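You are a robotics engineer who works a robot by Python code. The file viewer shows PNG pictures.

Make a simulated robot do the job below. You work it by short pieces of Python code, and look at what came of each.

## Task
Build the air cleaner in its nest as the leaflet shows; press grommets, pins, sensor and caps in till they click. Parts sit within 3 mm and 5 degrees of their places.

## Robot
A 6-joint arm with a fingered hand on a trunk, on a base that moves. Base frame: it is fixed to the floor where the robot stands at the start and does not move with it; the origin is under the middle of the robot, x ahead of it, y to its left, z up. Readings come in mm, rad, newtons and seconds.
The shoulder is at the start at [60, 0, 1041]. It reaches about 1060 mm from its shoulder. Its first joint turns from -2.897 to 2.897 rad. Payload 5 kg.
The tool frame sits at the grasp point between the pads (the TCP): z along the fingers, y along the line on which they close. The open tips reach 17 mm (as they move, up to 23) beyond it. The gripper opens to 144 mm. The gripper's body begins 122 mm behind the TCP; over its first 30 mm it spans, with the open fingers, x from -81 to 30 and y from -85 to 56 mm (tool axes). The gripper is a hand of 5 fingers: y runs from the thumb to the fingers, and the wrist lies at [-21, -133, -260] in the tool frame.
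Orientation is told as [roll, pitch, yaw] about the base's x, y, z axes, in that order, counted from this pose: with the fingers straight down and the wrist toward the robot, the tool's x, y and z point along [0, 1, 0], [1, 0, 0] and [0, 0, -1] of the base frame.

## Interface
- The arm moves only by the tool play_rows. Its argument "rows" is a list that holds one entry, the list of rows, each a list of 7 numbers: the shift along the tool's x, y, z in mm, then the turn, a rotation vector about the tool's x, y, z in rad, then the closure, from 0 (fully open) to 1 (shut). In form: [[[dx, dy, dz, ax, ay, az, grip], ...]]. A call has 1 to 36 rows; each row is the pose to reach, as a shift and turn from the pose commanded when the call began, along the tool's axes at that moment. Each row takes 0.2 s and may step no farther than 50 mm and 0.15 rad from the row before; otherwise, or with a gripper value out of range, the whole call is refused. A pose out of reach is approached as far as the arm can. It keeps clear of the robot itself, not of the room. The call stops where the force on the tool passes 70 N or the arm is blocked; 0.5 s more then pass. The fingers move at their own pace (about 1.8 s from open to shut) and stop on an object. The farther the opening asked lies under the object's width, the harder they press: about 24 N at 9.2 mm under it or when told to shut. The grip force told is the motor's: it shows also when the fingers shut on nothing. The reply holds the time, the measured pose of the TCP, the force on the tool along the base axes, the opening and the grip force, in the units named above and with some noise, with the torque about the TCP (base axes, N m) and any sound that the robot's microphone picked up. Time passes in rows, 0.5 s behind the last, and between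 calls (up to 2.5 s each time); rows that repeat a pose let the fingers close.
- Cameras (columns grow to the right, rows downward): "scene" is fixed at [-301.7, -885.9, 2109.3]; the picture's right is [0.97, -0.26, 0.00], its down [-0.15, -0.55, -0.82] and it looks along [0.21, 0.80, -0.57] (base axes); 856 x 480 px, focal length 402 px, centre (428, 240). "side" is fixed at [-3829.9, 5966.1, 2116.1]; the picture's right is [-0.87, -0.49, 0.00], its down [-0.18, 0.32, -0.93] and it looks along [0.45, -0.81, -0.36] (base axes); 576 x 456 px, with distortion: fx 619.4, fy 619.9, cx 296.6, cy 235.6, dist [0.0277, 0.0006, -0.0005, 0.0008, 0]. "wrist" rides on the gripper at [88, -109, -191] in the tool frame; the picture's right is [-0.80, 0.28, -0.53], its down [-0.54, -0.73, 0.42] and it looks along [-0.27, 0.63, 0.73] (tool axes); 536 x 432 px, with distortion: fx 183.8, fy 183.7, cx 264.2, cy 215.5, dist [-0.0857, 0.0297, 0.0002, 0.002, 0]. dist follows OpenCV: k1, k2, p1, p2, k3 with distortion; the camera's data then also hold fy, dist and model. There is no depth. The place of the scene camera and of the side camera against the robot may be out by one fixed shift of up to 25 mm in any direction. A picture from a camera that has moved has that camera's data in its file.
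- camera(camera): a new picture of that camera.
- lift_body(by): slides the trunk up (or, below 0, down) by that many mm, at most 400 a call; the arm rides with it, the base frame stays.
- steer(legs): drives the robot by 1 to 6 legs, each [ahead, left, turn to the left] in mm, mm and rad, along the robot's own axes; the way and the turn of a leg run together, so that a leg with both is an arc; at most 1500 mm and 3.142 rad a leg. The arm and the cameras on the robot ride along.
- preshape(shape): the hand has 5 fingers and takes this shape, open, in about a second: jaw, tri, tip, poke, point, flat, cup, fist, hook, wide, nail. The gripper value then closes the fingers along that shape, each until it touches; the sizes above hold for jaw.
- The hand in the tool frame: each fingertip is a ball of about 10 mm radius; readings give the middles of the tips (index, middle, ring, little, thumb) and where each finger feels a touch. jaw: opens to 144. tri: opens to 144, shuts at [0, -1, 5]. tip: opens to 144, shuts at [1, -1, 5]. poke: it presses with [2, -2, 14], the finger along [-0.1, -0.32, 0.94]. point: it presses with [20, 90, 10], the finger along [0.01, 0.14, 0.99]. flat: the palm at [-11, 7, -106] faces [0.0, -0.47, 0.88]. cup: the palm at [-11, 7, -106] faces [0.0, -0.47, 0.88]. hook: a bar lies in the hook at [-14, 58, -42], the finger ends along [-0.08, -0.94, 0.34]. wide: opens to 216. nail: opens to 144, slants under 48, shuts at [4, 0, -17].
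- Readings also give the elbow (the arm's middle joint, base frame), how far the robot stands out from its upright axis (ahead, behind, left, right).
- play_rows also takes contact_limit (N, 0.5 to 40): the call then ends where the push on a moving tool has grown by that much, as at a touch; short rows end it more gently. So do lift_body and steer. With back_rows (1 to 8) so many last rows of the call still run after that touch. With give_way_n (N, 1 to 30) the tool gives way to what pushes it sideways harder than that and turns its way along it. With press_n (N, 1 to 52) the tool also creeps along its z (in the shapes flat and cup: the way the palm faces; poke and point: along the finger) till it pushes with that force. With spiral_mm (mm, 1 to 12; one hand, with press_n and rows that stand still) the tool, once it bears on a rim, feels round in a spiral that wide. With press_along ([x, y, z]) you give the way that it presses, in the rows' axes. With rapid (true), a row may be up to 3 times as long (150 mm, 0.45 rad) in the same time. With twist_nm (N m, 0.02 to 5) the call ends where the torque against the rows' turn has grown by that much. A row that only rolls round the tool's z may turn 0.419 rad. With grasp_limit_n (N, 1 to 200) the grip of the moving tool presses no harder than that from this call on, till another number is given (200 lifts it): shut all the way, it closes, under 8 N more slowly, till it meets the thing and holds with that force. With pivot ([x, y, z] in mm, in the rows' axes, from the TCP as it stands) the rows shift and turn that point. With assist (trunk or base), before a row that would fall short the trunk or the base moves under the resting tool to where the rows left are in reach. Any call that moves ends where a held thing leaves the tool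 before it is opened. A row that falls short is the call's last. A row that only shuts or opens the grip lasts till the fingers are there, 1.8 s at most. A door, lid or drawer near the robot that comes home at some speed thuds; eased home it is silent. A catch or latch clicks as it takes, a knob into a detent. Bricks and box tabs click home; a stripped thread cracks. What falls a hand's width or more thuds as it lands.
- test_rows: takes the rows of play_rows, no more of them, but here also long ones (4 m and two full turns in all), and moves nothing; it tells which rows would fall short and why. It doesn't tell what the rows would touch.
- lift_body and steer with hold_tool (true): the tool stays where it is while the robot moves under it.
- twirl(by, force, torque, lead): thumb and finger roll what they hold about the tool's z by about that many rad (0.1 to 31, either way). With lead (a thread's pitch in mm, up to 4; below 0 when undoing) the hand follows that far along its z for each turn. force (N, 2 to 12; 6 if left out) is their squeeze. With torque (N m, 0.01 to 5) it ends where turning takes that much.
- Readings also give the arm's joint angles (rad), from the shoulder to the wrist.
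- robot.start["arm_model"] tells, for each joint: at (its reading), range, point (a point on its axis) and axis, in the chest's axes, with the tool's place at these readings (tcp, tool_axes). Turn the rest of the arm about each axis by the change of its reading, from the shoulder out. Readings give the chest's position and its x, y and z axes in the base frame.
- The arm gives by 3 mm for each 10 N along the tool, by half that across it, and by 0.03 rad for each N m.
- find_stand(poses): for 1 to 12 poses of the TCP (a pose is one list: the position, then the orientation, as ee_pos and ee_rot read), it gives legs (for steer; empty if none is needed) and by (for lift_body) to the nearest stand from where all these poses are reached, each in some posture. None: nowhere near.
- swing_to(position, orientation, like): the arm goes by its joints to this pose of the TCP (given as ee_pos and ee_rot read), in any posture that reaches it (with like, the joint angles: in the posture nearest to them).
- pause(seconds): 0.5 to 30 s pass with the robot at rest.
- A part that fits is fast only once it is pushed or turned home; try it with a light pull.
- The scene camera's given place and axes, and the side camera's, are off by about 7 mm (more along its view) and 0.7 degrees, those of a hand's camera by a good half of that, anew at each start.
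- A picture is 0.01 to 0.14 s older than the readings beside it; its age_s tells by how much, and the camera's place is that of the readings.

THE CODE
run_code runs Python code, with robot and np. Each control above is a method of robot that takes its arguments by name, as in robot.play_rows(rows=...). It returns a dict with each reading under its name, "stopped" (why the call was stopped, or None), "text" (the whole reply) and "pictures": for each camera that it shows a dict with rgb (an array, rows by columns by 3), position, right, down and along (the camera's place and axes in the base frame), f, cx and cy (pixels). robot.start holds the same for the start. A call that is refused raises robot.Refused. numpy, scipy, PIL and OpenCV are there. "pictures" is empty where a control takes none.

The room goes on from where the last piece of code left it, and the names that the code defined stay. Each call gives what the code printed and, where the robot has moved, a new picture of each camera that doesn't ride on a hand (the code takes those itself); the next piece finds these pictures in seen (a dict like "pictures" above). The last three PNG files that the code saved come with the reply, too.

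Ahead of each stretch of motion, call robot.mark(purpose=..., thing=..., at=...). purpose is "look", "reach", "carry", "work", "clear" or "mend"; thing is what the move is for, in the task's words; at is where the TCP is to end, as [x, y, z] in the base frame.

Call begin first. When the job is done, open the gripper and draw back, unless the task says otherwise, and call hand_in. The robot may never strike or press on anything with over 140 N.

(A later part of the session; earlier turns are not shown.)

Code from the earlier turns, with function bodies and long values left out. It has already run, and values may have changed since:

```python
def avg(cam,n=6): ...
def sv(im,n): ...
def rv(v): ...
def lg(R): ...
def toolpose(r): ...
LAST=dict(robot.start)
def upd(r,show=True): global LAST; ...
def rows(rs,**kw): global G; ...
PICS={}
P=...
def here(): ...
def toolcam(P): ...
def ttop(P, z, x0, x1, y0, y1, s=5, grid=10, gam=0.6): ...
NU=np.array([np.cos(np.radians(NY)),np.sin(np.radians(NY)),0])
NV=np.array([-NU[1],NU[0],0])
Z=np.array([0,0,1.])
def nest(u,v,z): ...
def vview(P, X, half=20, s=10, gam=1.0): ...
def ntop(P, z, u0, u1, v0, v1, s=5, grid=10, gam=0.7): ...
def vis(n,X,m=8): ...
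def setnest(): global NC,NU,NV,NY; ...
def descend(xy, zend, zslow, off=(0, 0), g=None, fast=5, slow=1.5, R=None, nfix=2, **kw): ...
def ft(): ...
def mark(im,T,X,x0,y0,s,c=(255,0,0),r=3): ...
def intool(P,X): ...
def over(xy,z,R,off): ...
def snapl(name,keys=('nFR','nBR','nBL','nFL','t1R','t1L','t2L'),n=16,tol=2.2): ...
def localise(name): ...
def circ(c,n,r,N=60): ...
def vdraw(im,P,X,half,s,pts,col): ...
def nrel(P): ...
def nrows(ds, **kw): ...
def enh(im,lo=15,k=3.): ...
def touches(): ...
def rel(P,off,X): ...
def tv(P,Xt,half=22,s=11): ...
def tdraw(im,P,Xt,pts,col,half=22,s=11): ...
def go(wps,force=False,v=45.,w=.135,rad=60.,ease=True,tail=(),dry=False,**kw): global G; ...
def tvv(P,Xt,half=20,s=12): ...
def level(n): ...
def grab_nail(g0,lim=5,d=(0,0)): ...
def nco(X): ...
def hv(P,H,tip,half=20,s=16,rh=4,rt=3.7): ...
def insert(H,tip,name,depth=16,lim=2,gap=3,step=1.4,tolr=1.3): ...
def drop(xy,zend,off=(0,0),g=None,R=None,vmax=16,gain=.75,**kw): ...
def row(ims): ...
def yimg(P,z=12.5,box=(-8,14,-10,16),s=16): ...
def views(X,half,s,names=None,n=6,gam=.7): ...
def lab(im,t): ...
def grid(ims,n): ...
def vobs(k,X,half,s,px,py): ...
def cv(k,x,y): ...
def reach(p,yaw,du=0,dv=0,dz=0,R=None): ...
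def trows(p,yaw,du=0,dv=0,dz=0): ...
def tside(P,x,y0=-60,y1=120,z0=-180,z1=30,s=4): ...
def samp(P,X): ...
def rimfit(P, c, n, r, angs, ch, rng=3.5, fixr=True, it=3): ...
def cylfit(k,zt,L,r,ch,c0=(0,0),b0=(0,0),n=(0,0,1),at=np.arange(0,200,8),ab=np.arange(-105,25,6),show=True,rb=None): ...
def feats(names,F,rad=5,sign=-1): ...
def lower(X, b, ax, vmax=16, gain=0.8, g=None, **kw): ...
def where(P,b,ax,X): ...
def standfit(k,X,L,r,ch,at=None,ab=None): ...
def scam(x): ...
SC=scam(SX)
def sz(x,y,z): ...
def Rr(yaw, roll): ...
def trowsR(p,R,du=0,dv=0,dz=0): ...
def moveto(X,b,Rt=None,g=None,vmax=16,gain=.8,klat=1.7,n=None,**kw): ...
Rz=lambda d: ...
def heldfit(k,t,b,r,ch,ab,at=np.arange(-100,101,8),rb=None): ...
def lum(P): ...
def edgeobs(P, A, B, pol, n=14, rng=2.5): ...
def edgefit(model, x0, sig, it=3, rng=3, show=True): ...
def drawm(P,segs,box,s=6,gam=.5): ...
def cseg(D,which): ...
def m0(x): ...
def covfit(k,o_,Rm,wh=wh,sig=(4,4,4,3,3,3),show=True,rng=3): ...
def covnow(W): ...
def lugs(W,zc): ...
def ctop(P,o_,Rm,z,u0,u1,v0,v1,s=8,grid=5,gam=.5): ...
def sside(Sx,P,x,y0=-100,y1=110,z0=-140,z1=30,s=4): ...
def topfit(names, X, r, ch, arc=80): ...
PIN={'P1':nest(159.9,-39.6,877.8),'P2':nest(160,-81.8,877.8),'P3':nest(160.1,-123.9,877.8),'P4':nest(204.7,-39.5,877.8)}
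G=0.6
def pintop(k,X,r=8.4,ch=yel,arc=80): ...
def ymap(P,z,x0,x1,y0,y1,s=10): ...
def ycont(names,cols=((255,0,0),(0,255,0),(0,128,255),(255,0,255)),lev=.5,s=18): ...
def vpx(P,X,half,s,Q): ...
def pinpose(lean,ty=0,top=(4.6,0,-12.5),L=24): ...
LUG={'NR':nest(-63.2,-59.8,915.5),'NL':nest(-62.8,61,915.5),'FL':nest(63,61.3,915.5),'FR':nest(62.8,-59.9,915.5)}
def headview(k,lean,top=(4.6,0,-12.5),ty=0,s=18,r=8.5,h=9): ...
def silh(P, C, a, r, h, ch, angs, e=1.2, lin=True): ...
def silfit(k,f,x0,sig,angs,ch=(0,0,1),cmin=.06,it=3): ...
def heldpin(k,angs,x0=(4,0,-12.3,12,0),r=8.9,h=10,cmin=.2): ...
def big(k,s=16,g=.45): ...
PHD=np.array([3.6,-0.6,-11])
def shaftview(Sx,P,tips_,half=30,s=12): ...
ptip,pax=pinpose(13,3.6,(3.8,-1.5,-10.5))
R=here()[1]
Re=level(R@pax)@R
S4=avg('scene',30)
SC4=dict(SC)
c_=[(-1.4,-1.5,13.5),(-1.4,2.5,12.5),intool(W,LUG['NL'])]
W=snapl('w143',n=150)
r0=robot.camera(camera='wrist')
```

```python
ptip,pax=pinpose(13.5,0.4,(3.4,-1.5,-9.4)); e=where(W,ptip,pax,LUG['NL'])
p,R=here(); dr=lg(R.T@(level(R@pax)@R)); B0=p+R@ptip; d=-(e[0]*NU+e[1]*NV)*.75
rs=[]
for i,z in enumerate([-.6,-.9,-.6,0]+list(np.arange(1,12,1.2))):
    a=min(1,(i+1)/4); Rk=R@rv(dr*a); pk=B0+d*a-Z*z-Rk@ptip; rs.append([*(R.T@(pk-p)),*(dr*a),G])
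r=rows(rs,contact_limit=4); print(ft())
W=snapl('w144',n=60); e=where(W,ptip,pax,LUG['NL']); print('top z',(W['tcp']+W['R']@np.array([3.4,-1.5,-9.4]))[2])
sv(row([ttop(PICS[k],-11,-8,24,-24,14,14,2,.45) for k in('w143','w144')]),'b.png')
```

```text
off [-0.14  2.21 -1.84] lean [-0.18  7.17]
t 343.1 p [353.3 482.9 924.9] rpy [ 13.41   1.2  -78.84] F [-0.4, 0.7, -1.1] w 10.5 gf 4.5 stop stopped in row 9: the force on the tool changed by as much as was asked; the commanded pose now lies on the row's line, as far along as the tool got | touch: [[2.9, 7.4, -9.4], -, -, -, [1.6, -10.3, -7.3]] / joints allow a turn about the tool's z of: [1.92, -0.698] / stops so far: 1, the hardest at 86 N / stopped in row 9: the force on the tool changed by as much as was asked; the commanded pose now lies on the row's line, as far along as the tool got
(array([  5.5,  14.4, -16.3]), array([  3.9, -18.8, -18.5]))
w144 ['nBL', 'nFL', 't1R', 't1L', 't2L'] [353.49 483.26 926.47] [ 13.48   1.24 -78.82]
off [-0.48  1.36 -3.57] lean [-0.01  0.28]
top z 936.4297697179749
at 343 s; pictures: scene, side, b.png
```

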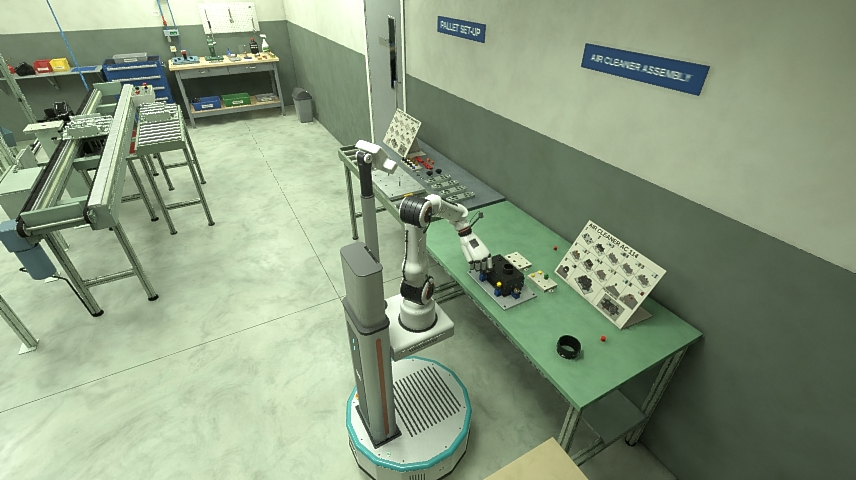

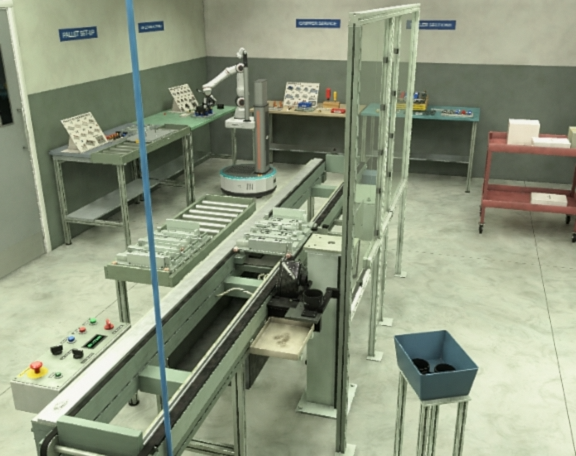

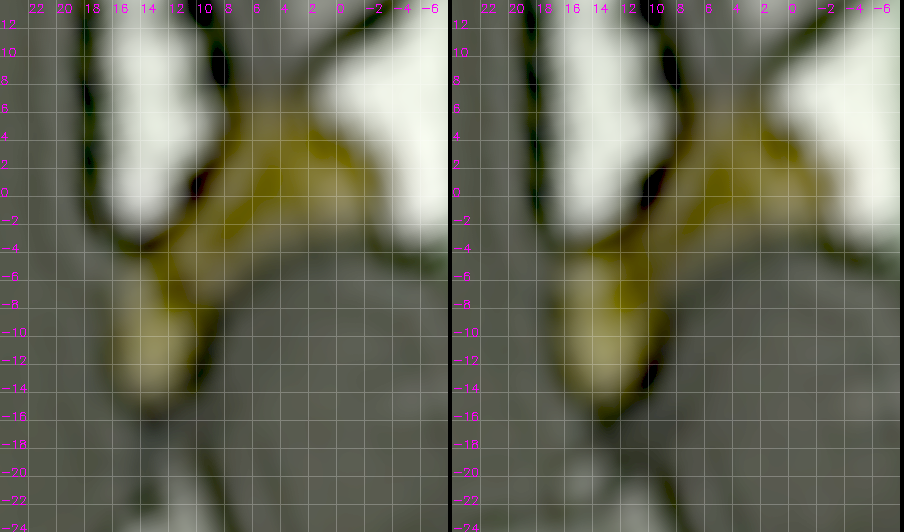

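```python
robot.mark(purpose="work", thing="pin 2", at=[354,483,915])
r=nrows([(0.2,-0.6,-z,G) for z in np.arange(.8,9,1.1)],contact_limit=6); print(ft())
W=snapl('w145',n=40); e=where(W,ptip,pax,LUG['NL']); tc=touches(); zt=(W['tcp']+W['R']@((np.array(tc[0])+np.array(tc[4]))/2))[2]; print('contact z',zt)
sv(row([ttop(PICS[k],-11,-8,24,-24,14,14,2,.45) for k in('w144','w145')]),'b.png')
```

```text
t 345.1 p [354.4 483.4 923.3] rpy [ 13.41   1.2  -78.84] F [0.4, -0.5, 0.6] w 9.4 gf 4.6 stop stopped in row 8: the force on the tool changed by as much as was asked; the commanded pose now lies on the row's line, as far along as the tool got | touch: [[2.9, 6.8, -10.1], -, -, -, [2.3, -10.4, -7.6]] / joints allow a turn about the tool's z of: [1.92, -0.698] / stops so far: 1, the hardest at 86 N / stopped in row 8: the force on the tool changed by as much as was asked; the commanded pose now lies on the row's line, as far along as the tool got
(array([  4.6,  14.1, -15. ]), array([  3.9, -18.8, -18.5]))
w145 ['nBL', 'nFL', 't1R', 't1L', 't2L'] [354.26 482.9  923.81] [ 13.49   1.17 -78.83]
off [ 0.2   0.82 -6.23] lean [-0.    0.21]
contact z 933.0545135633124
at 345 s; pictures: scene, side, b.png
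```

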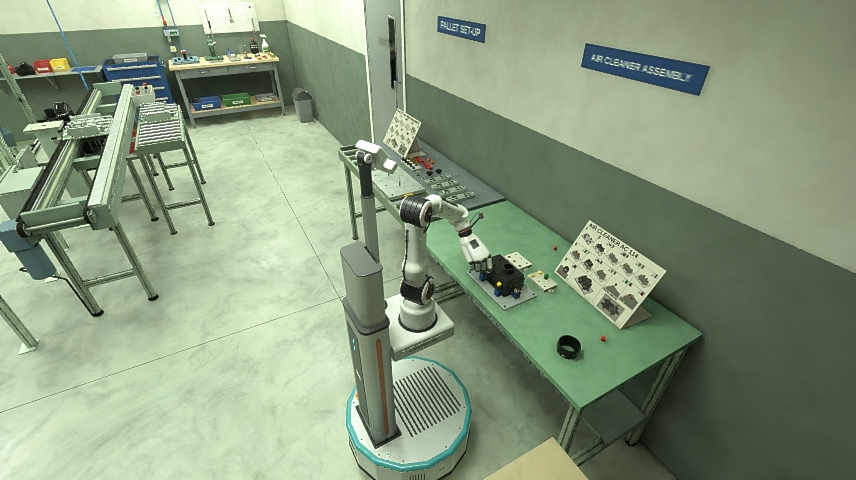

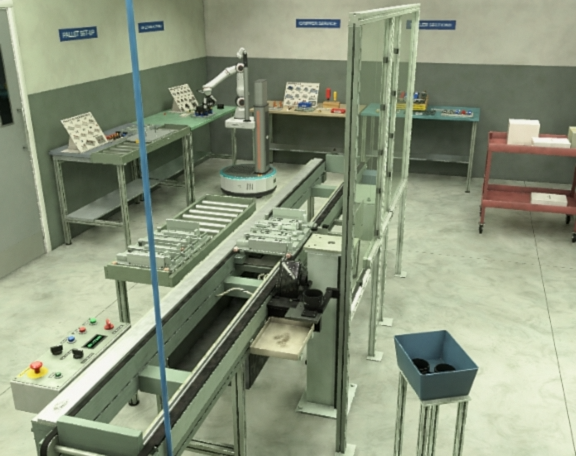

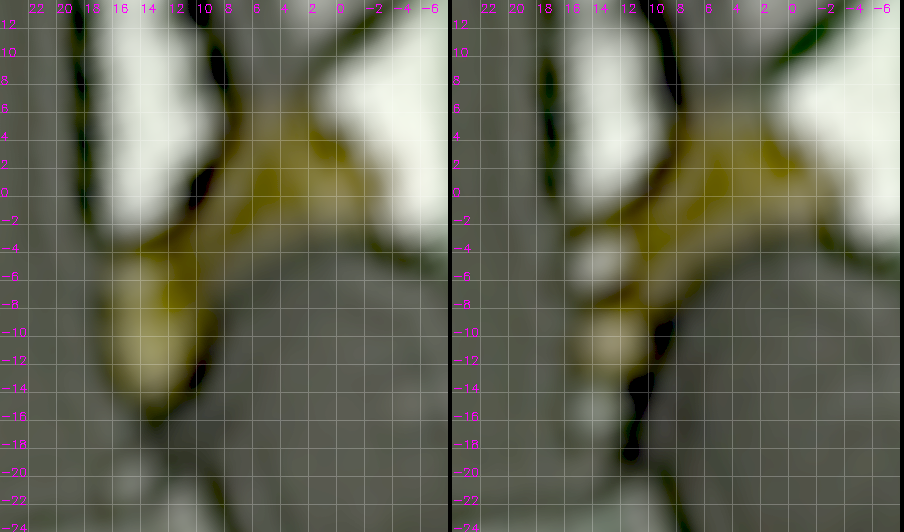

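```python
r=nrows([(0,-0.2,-z,G) for z in np.arange(1,13.5,1.2)],contact_limit=15); print(ft())
W=snapl('w146',n=40); e=where(W,ptip,pax,LUG['NL']); tc=touches()
sv(row([ttop(PICS[k],-11,-8,24,-24,14,14,2,.45) for k in('w145','w146')]),'b.png')
```

```text
t 347.6 p [355.2 481.5 914.6] rpy [ 13.75   1.15 -78.95] F [-1.1, -0.7, 14.0] w 11.4 gf 5.6 stop None | touch: [[2.9, 7.6, -11.5], -, -, -, [2.0, -9.3, -10.4]] / joints allow a turn about the tool's z of: [1.92, -0.524] / heard: snap / stops so far: 1, the hardest at 86 N
(array([  4.2,  14.4, -16.3]), array([  4.2, -18.3, -18.6]))
w146 ['nBL', 'nFL', 't1R', 't1L', 't2L'] [354.13 482.61 915.68] [ 13.8    1.22 -78.83]
off [  0.08   0.58 -14.35] lean [0.31 0.26]
at 348 s; pictures: scene, side, b.png
```

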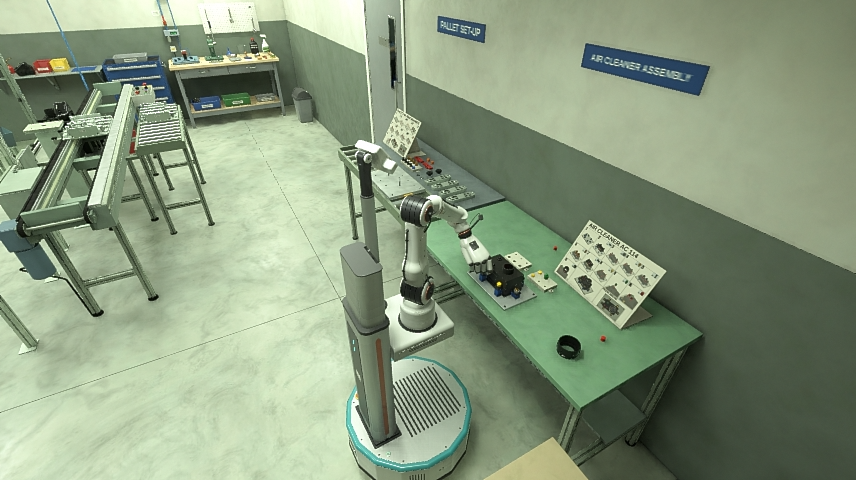

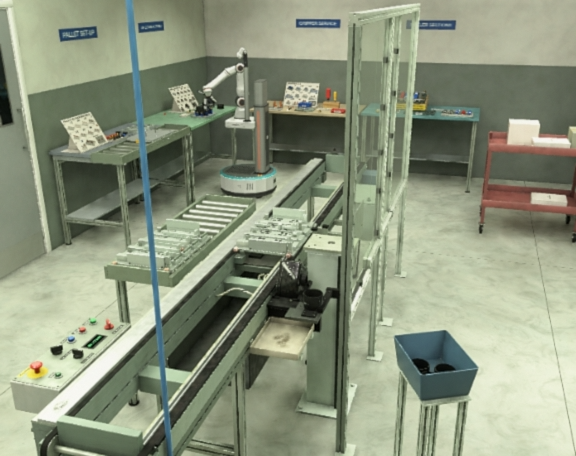

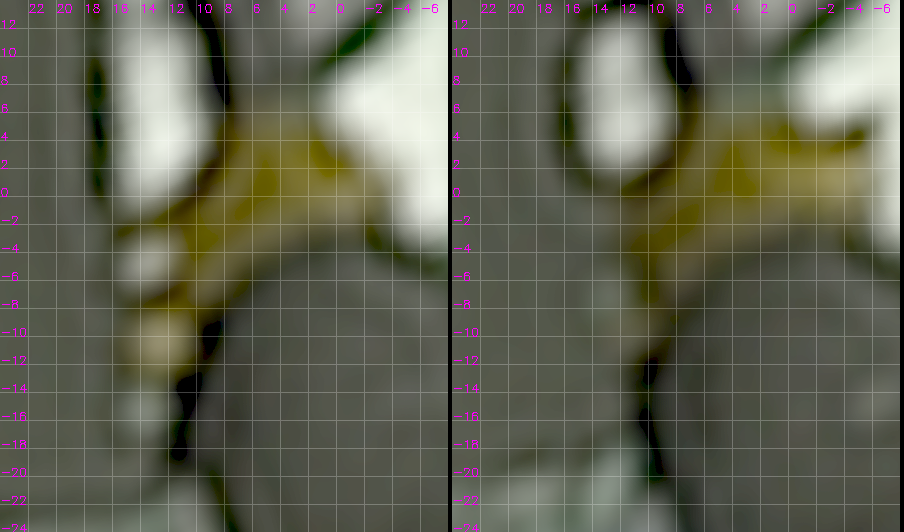

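```python
robot.mark(purpose="clear", thing="pin 2", at=[347,481,980])
r=nrows([(0,0,3,.9),(0,0,4,.85),(0,0,8,.84),(-2,0,22,.84),(-5,0,46,.84),(-7,0,70,.84)])
W=snapl('w147',n=40)
sv(row([ntop(W,926,-85,-40,v-22,v+22,12,5,.5) for v in(60,-60)]+[vview(W,nest(-62,61,920),22,12,.5)]),'b.png')
for nm in('FL','FR'):
    q,e,s,m=reach(LUG[nm],0,R=Rr(102,13)); print(nm,np.round(q,2),e,s,m)
robot.mark(purpose="reach", thing="pin 3", at=[594,436,867])
PIN['P1']=nest(160.0,-39.8,878)
R=Rr(85,12)
pe=PIN['P1']+[0,0,28]-R@PHD
wps=[(nest(-45,62,1040),Rr(-60,10),.84),(nest(60,25,1045),Rr(5,3),.84),(nest(155,-35,1005),Rr(68,10),.84),(pe+[0,0,45],R,.84),(pe,R,.84)]
go(wps,v=40,w=.14,rad=45,dry=True)
```

```text
t 349.2 p [347.  480.7 982. ] rpy [ 13.46   1.38 -78.9 ] F [1.4, 0.1, -0.6] w 23.4 gf 0.1 stop None | joints allow a turn about the tool's z of: [2.094, -0.873] / stops so far: 1, the hardest at 86 N
w147 ['nFR', 'nBL', 'nFL', 't1R', 't1L', 't2L'] [347.07 481.15 981.89] [ 13.52   1.3  -78.82]
FL [0.14 0.5  0.   1.54 0.1  1.72 3.96] 4.723428516650495e-05 0.36946855685968605 -0.9601893051898793
FR [ 0.34  0.58  0.    1.42 -0.06  1.9   3.75] 3.568419929125078e-05 0.3402537894022647 -0.7498296973010232
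rows 24 maxerr 0.0001 minsv 0.25 minmarg 0.35 maxdq 0.34 qend [ 0.31  0.74  0.    1.21  0.14  1.71 -2.17]
at 349 s; pictures: scene, side, b.png
```

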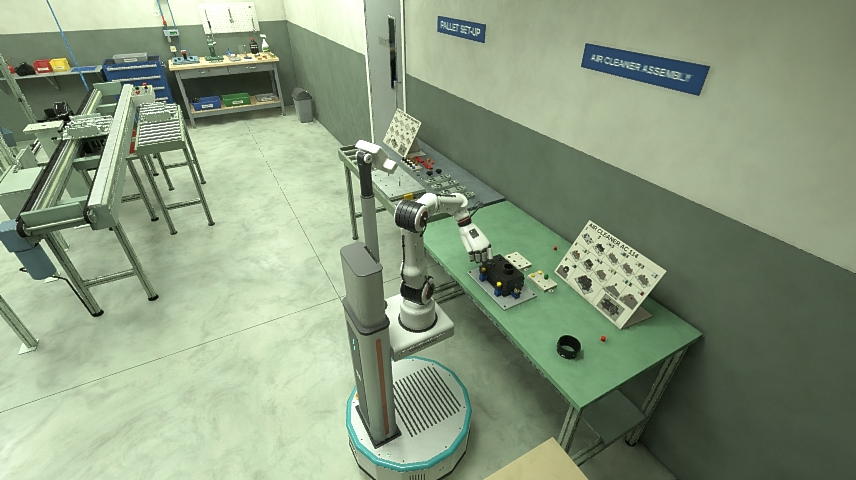

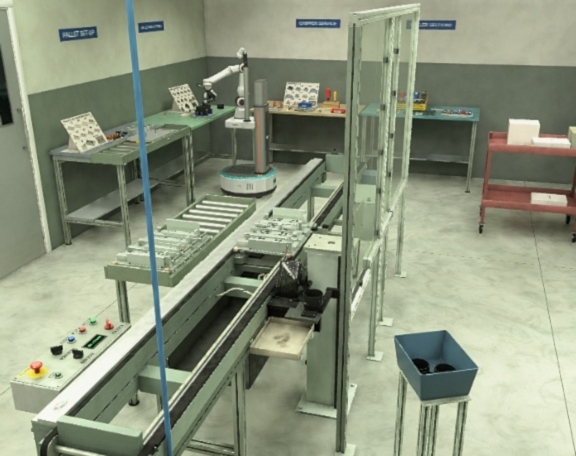

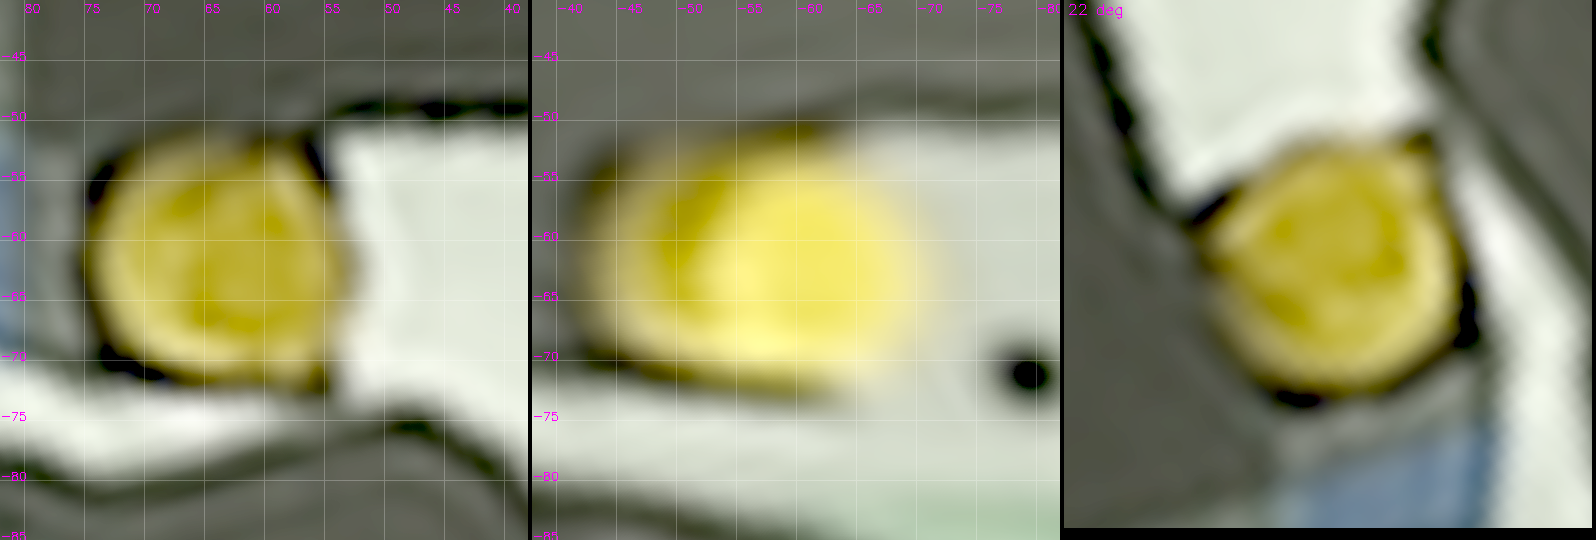

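```python
go(wps,v=40,w=.14,rad=45)
W=snapl('w148',n=40); print(LAST['fingertips'])
for k in ('P1','P4'): pintop('w148',PIN[k])
sv(ntop(W,877.8,135,235,-150,-20,8,5),'a.png')
sv(row([ntop(W,916,40,85,v-22,v+22,12,5,.5) for v in(60,-60)]),'b.png'); sv(W['rgb'],'c.png')
```

```text
rows 24 maxerr 0.0001 minsv 0.25 minmarg 0.35 maxdq 0.34 qend [ 0.31  0.74  0.    1.21  0.14  1.71 -2.17]
t 355.1 p [596.9 434.6 891.7] rpy [12.03  0.   84.97] F [0.5, 0.1, 0.5] w 23.4 gf 0.1 stop None | joints allow a turn about the tool's z of: [3.491, -0.524] / stops so far: 1, the hardest at 86 N
w148 ['nBR', 'nBL', 't2L'] [596.51 435.9  892.  ] [12.06 -0.03 84.89]
[[3.8, 22.4, -16.5], [-12.4, -5.1, -66.9], [-35.1, -11.2, -79.2], [-51.1, -11.7, -87.6], [2.5, -23.4, -17.6]]
w148 [161.31 -40.14 878.  ] (8.4, 0.46) tool [-2.15 -0.57 13.85]
w148 [204.17 -37.7  877.8 ] (8.4, 1.05) tool [-41.31  15.02   5.7 ]
at 355 s; pictures: scene, side, a.png, b.png, c.png
```

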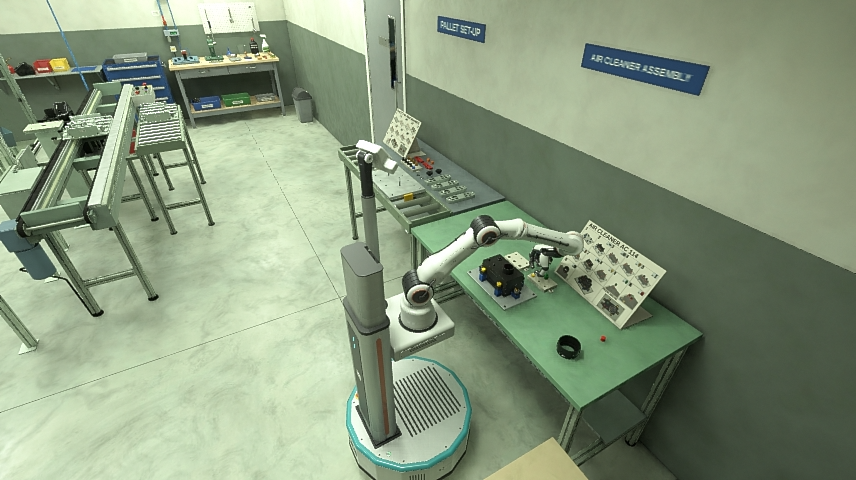

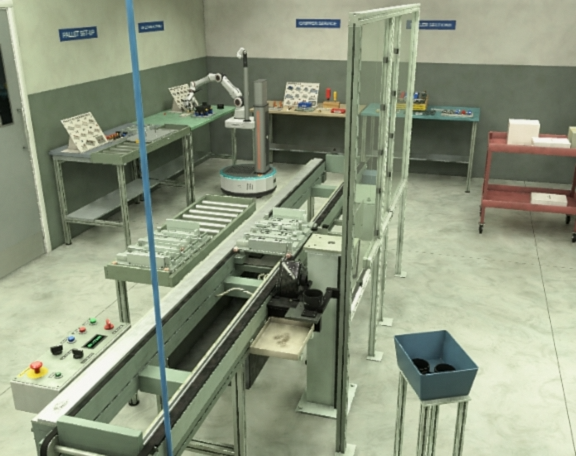

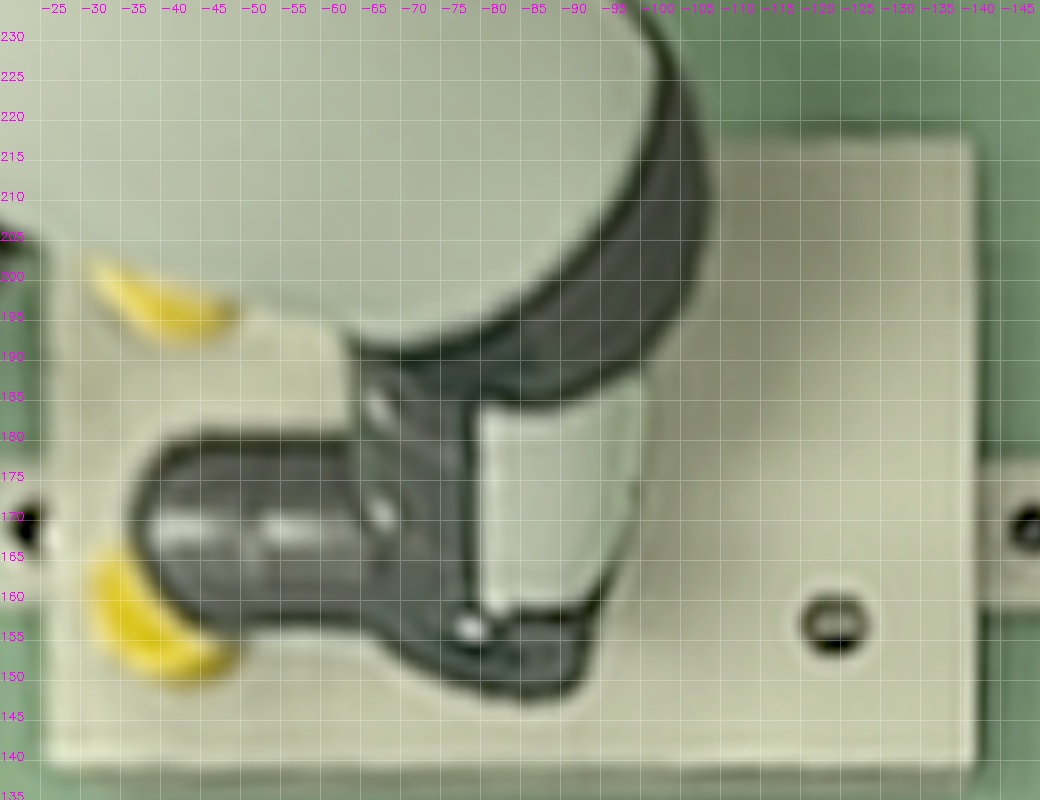

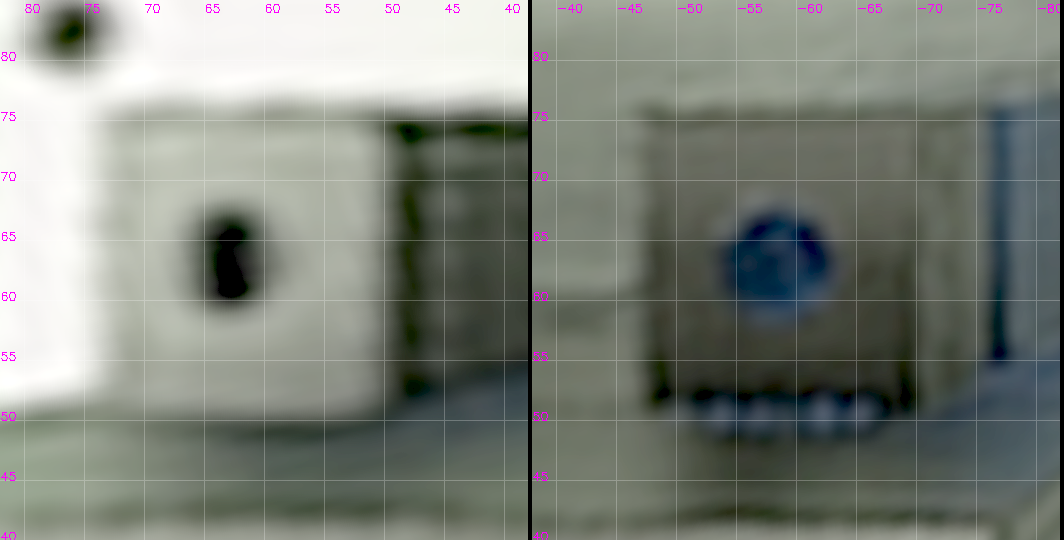

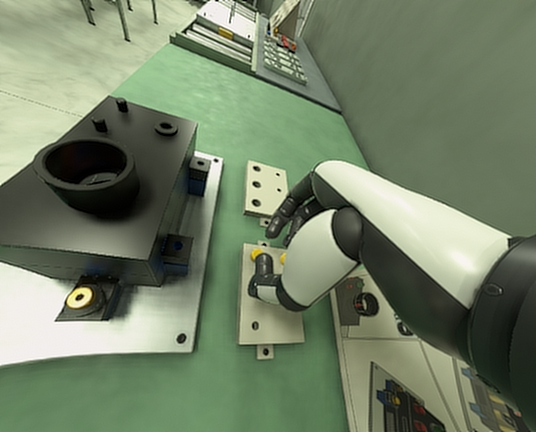

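```python
LUG['FL']=nest(63,61.3,916.5); LUG['FR']=nest(63,-59.3,916.5)
moveto(PIN['P1'],PHD,vmax=10,g=.85)
W=snapl('w149',n=40); c=intool(W,PIN['P1']); print(c,LAST['fingertips'])
c2=intool(W,pintop('w149',PIN['P1']))
sv(ttop(W,-11,-30,40,-35,35,10,5),'a.png')
```

```text
corr [-0.74  0.04] turn [0. 0. 0.] rows 4
t 356.3 p [597.4 435.9 865. ] rpy [12.15  0.   84.97] F [-0.1, 0.3, 0.4] w 22.9 gf 0.0 stop None | joints allow a turn about the tool's z of: [3.665, -0.524] / stops so far: 1, the hardest at 86 N
w149 ['nBR', 'nBL'] [596.03 436.02 864.81] [12.15 -0.   84.89]
[  4.4   -0.72 -12.55] [[3.8, 22.4, -16.5], [-12.4, -5.1, -66.9], [-35.1, -11.2, -79.2], [-51.1, -11.7, -87.6], [3.1, -22.4, -17.7]]
w149 [160.53 -38.96 878.  ] (8.4, 0.25) tool [  4.16   0.25 -12.6 ]
at 356 s; pictures: scene, side, a.png
```

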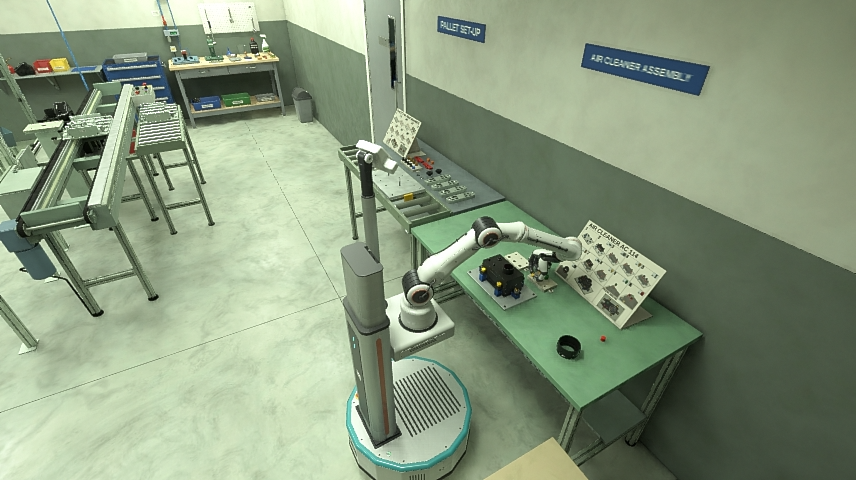

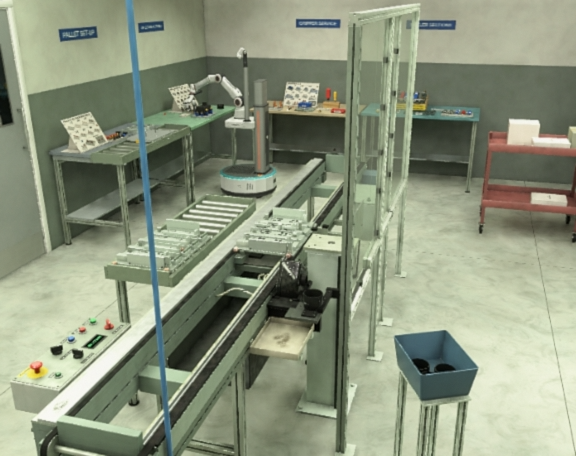

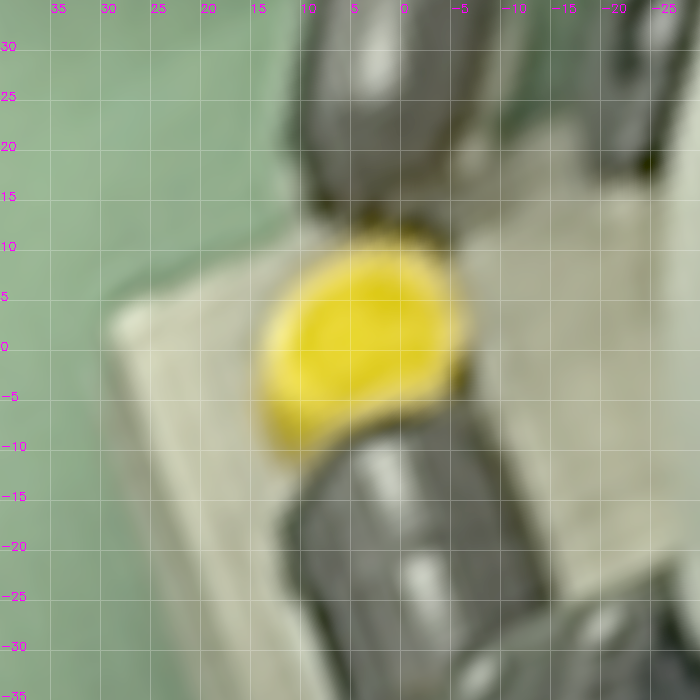

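```python
r=rows([[.5,.2,-.7,0,0,0,.87],[.5,.2,-.7,0,0,0,1.]],grasp_limit_n=5); print(ft()); tc=touches(); assert tc[0] and tc[4]
robot.mark(purpose="carry", thing="pin 3", at=[477,512,925])
r=nrows([(0,0,z,1) for z in (3,8,14,21,31,42)]); print(ft())
W=snapl('w150',n=60)
S4=avg('scene',30); SC4=dict(SC); SC4['rgb']=S4['rgb']
c_=[(-1.2,-0.5,11.5),(-1.2,3.5,11.5),(2.8,-0.5,12)]
sv(row([shaftview(SC4,W,c_),ttop(W,-11,-14,28,-26,20,15,5,.5)]),'a.png')
```

```text
t 357.6 p [595.5 435.9 866.8] rpy [12.03  0.   85.03] F [-0.1, -0.8, 0.8] w 12.3 gf 4.9 stop None | touch: [[3.6, 6.7, -13.4], -, -, -, [3.0, -10.0, -11.7]] / joints allow a turn about the tool's z of: [3.665, -0.524] / stops so far: 1, the hardest at 86 N
(array([  3.9,  14.2, -15.3]), array([  2.7, -19.4, -17.7]))
t 359.2 p [595.5 436.2 909. ] rpy [11.92  0.   84.97] F [0.2, 0.0, 0.2] w 10.5 gf 4.9 stop None | touch: [[3.6, 7.3, -12.3], -, -, -, [3.4, -9.2, -7.5]] / joints allow a turn about the tool's z of: [3.491, -0.524] / stops so far: 1, the hardest at 86 N
(array([  3.9,  14.2, -15.3]), array([  3.1, -17.3, -18.3]))
w150 ['nBR', 'nBL'] [595.12 436.21 908.93] [11.95  0.01 84.92]
at 359 s; pictures: scene, side, a.png
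```

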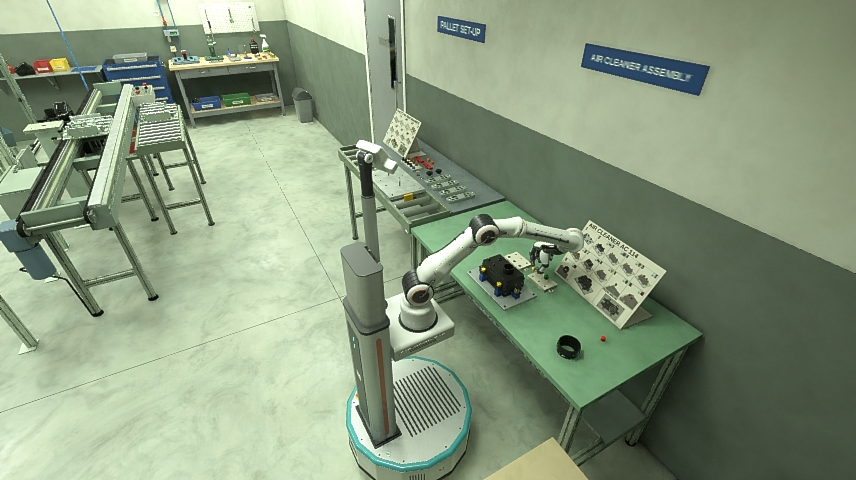

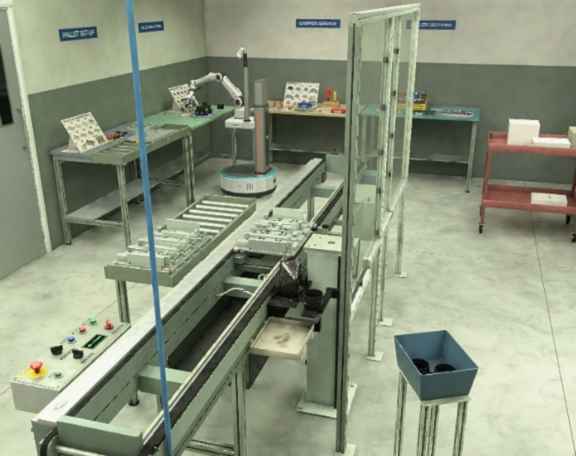

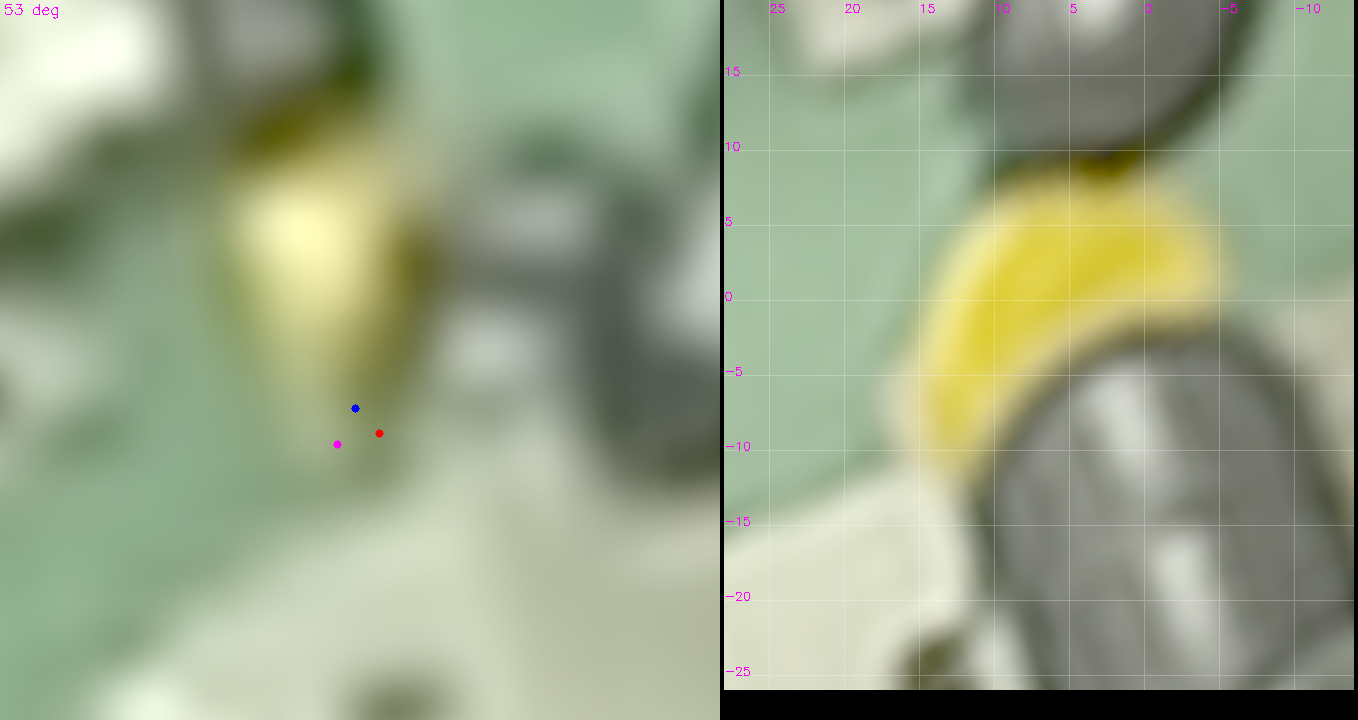

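```python
import inspect
print(here())
print(LUG,PIN,PHD)
```

```text
(array([595.12, 436.21, 908.93]), array([[-0.97,  0.09, -0.21],
       [ 0.09,  1.  ,  0.02],
       [ 0.21, -0.  , -0.98]]))
{'NR': array([382.09, 366.4 , 915.5 ]), 'NL': array([355.07, 483.63, 916.  ]), 'FL': array([477.15, 512.28, 916.5 ]), 'FR': array([504.14, 394.74, 916.5 ])} {'P1': array([594.32, 435.45, 878.  ]), 'P2': array([603.79, 394.64, 878.  ]), 'P3': array([613.24, 353.51, 877.8 ]), 'P4': array([637.82, 445.75, 877.8 ])} [  3.6  -0.6 -11. ]
at 359 s; pictures: none, as the robot has not moved
```

```python
ptip,pax=pinpose(10,.6,top=(3.9,-.8,-11.3))
Re=Rr(101,10.5)
X=LUG['FL']+[0,0,50]+5*NU
pe=X-Re@ptip
print(ptip,pe,nco(pe))
robot.mark(purpose='carry',thing='pin 3',at=[float(x) for x in LUG['FL']+[0,0,-1]])
p0,R0=here()
wps=[(p0+np.array([-25,20,55.]),Rr(90,12),1.),(pe,Re,1.)]
go(wps,v=36,rad=45)
P=snapl('w151')
where(P,ptip,pax,LUG['FL']); print(touches())
sv(row([vview(P,LUG['FL']+[0,0,20],55,7,.7),ntop(P,916.5,30,100,25,95,11)]),'a.png')
```

```text
[-0.27 -0.2  12.33] [483.94 513.97 978.67] [ 69.99  61.43 978.67]
rows 23 maxerr 0.3676 minsv 0.01 minmarg -1.25 maxdq 0.60 qend [ 0.14  0.42  0.    1.49  0.06  1.81 -2.3 ]
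would fall short: row 6, 7, 8, 9, 10, 11, 12, 13, 14, 15, 16, 17 (row 6: joint 6 at its end (1 is at the shoulder); short by 3.0 mm and 0.07 rad; another posture of the arm reaches the last pose; with assist the robot looks for a place from which the rows are in reach)
fingertips at the last pose, as now bent (base frame): [[481.0, 528.0, 995.0], [512.0, 515.0, 1056.0], [536.0, 516.0, 1061.0], [554.0, 519.0, 1065.0], [488.0, 496.0, 997.0]]
Traceback (most recent call last):
  File "code192", line 9, in <module>
    go(wps,v=36,rad=45)
    ~~^^^^^^^^^^^^^^^^^
  File "code69", line 8, in go
    if not ok and not force: raise RuntimeError('path not ok')
                             ^^^^^^^^^^^^^^^^^^^^^^^^^^^^^^^^^
RuntimeError: path not ok
at 359 s; pictures: scene, side
```

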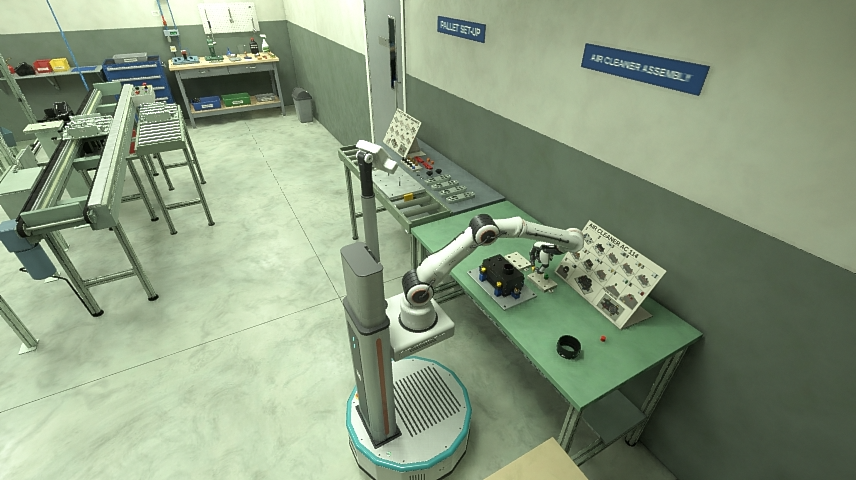

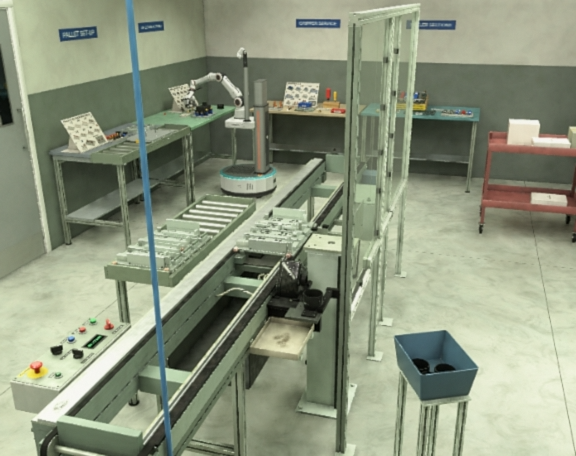

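```python
import builtins
names=set()
for k,f in list(globals().items()):
    if inspect.isfunction(f):
        for n in f.__code__.co_names:
            if n in globals() and not inspect.isfunction(globals()[n]) and not inspect.ismodule(globals()[n]): names.add(n)
print(sorted(names))
```

```text
['AM', 'AXn', 'CP', 'CR', 'DP', 'DW', 'G', 'HE', 'HP', 'JI', 'KW', 'LAST', 'LM', 'NC', 'NU', 'NV', 'NY', 'OBS', 'PICS', 'PT', 'Q0', 'R0', 'Rct', 'Rot', 'S', 'S0', 'SC', 'Slerp', 'T', 'TA', 'TL', 'Ub', 'Vb', 'W0', 'X', 'Z', 'c_', 'dm', 'eu', 'ev', 'nl', 'ob', 'oct_', 'r', 'robot', 'wh', 'x']
at 359 s; pictures: none, as the robot has not moved
```

```python
R0=np.array([[0,1,0],[1,0,0],[0,0,-1.]]).T
print(toolpose(LAST)[1], here()[1])
Re=Rr(101,10.5)
X=LUG['FL']+[0,0,50]+5*NU
pe=X-Re@ptip
print(ptip,pe,nco(pe))
pc,Rc=here()
wps=[(pc+np.array([-25,20,55.]),Rr(90,12),1.),(pe,Re,1.)]
go(wps,v=36,rad=45,dry=True)
```

```text
[[-0.97  0.09 -0.21]
 [ 0.09  1.    0.02]
 [ 0.21 -0.   -0.98]] [[-0.97  0.09 -0.21]
 [ 0.09  1.    0.02]
 [ 0.21 -0.   -0.98]]
[-0.27 -0.2  12.33] [483.94 513.97 978.67] [ 69.99  61.43 978.67]
rows 7 maxerr 0.0000 minsv 0.30 minmarg 0.71 maxdq 0.08 qend [ 0.14  0.42  0.    1.49  0.06  1.81 -2.3 ]
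at 359 s; pictures: scene, side
```

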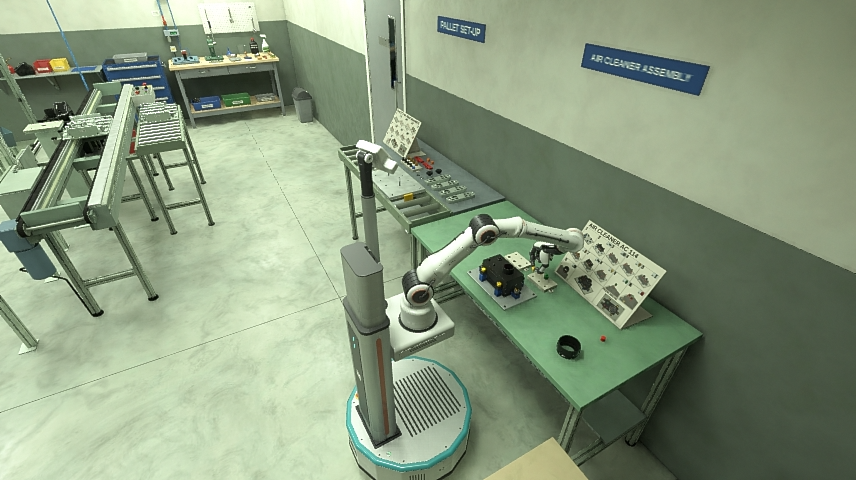

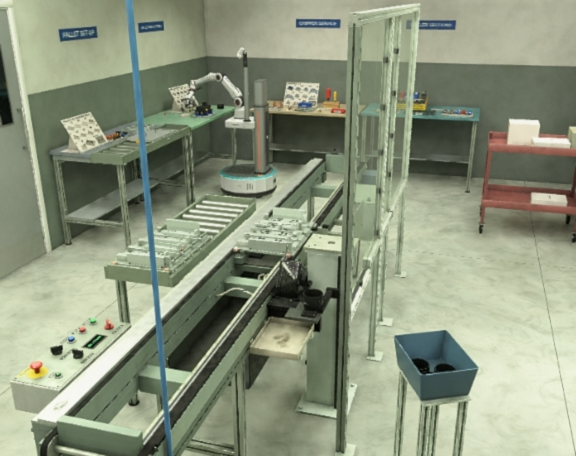

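```python
go(wps,v=36,rad=45)
P=snapl('w151')
where(P,ptip,pax,LUG['FL']); print(touches())
sv(row([vview(P,LUG['FL']+[0,0,20],55,7,.7),ntop(P,916.5,30,100,25,95,11)]),'a.png')
```

```text
rows 7 maxerr 0.0000 minsv 0.30 minmarg 0.71 maxdq 0.08 qend [ 0.14  0.42  0.    1.49  0.06  1.81 -2.3 ]
t 361.1 p [484.5 512.2 980.4] rpy [ 10.89   0.23 101.18] F [-0.4, -0.1, 0.1] w 10.5 gf 4.8 stop None | touch: [[4.5, 7.6, -11.5], -, -, -, [2.9, -9.8, -8.3]] / joints allow a turn about the tool's z of: [3.84, -0.524] / stops so far: 1, the hardest at 86 N
Traceback (most recent call last):
  File "code45", line 8, in snapl
    P=snap(name,n); ok=[]
  File "code24", line 17, in snap
    q=avgf('wrist',n); q['state']={k:v for k,v in LAST.items() if k not in('pictures','text')}; q=sharp(q); PICS.pop(name,None); PICS[name]=q; setcam(name); return q
                                                                                                                                               ~~~~~~^^^^^^
  File "code20", line 17, in setcam
    if 'fz' not in P: P['fz']=fused(P)
                              ~~~~~^^^
  File "code20", line 7, in fused
    if 'raw' not in P: P['raw']=(np.array(P['position']),Rc(P))
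                                                         ~~^^^
TypeError: 'numpy.ndarray' object is not callable
at 361 s; pictures: scene, side
```

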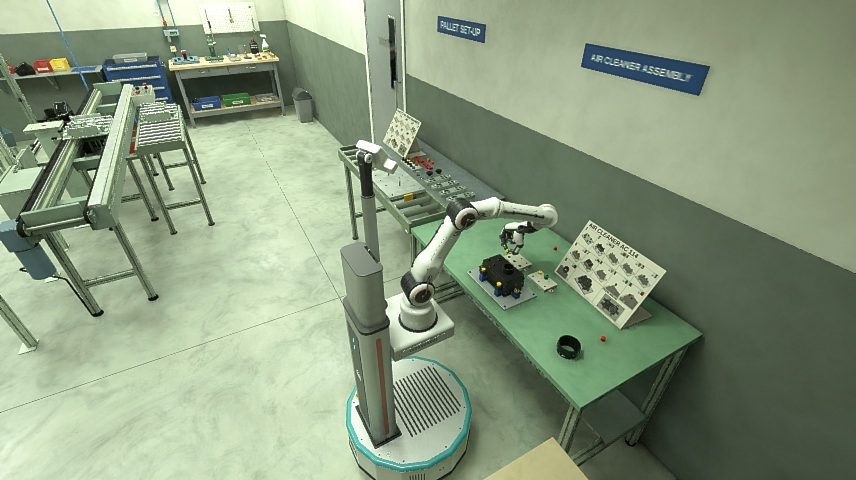

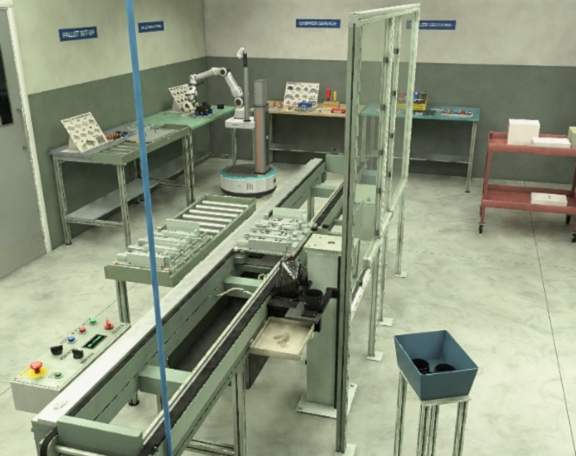

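```python
import linecache
L_=linecache.getlines('code2'); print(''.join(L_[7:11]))
j=8
while L_[j].startswith(' '): j+=1
exec(''.join(L_[7:j]))
P=snapl('w151')
where(P,ptip,pax,LUG['FL']); print(touches())
sv(row([vview(P,LUG['FL']+[0,0,20],55,7,.7),ntop(P,916.5,30,100,25,95,11)]),'a.png')
```

```text
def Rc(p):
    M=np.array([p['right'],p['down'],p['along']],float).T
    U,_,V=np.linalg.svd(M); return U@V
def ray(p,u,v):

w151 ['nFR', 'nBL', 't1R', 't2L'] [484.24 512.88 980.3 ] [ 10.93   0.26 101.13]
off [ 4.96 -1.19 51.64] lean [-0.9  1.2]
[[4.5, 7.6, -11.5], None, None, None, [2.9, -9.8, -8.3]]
at 361 s; pictures: a.png
```

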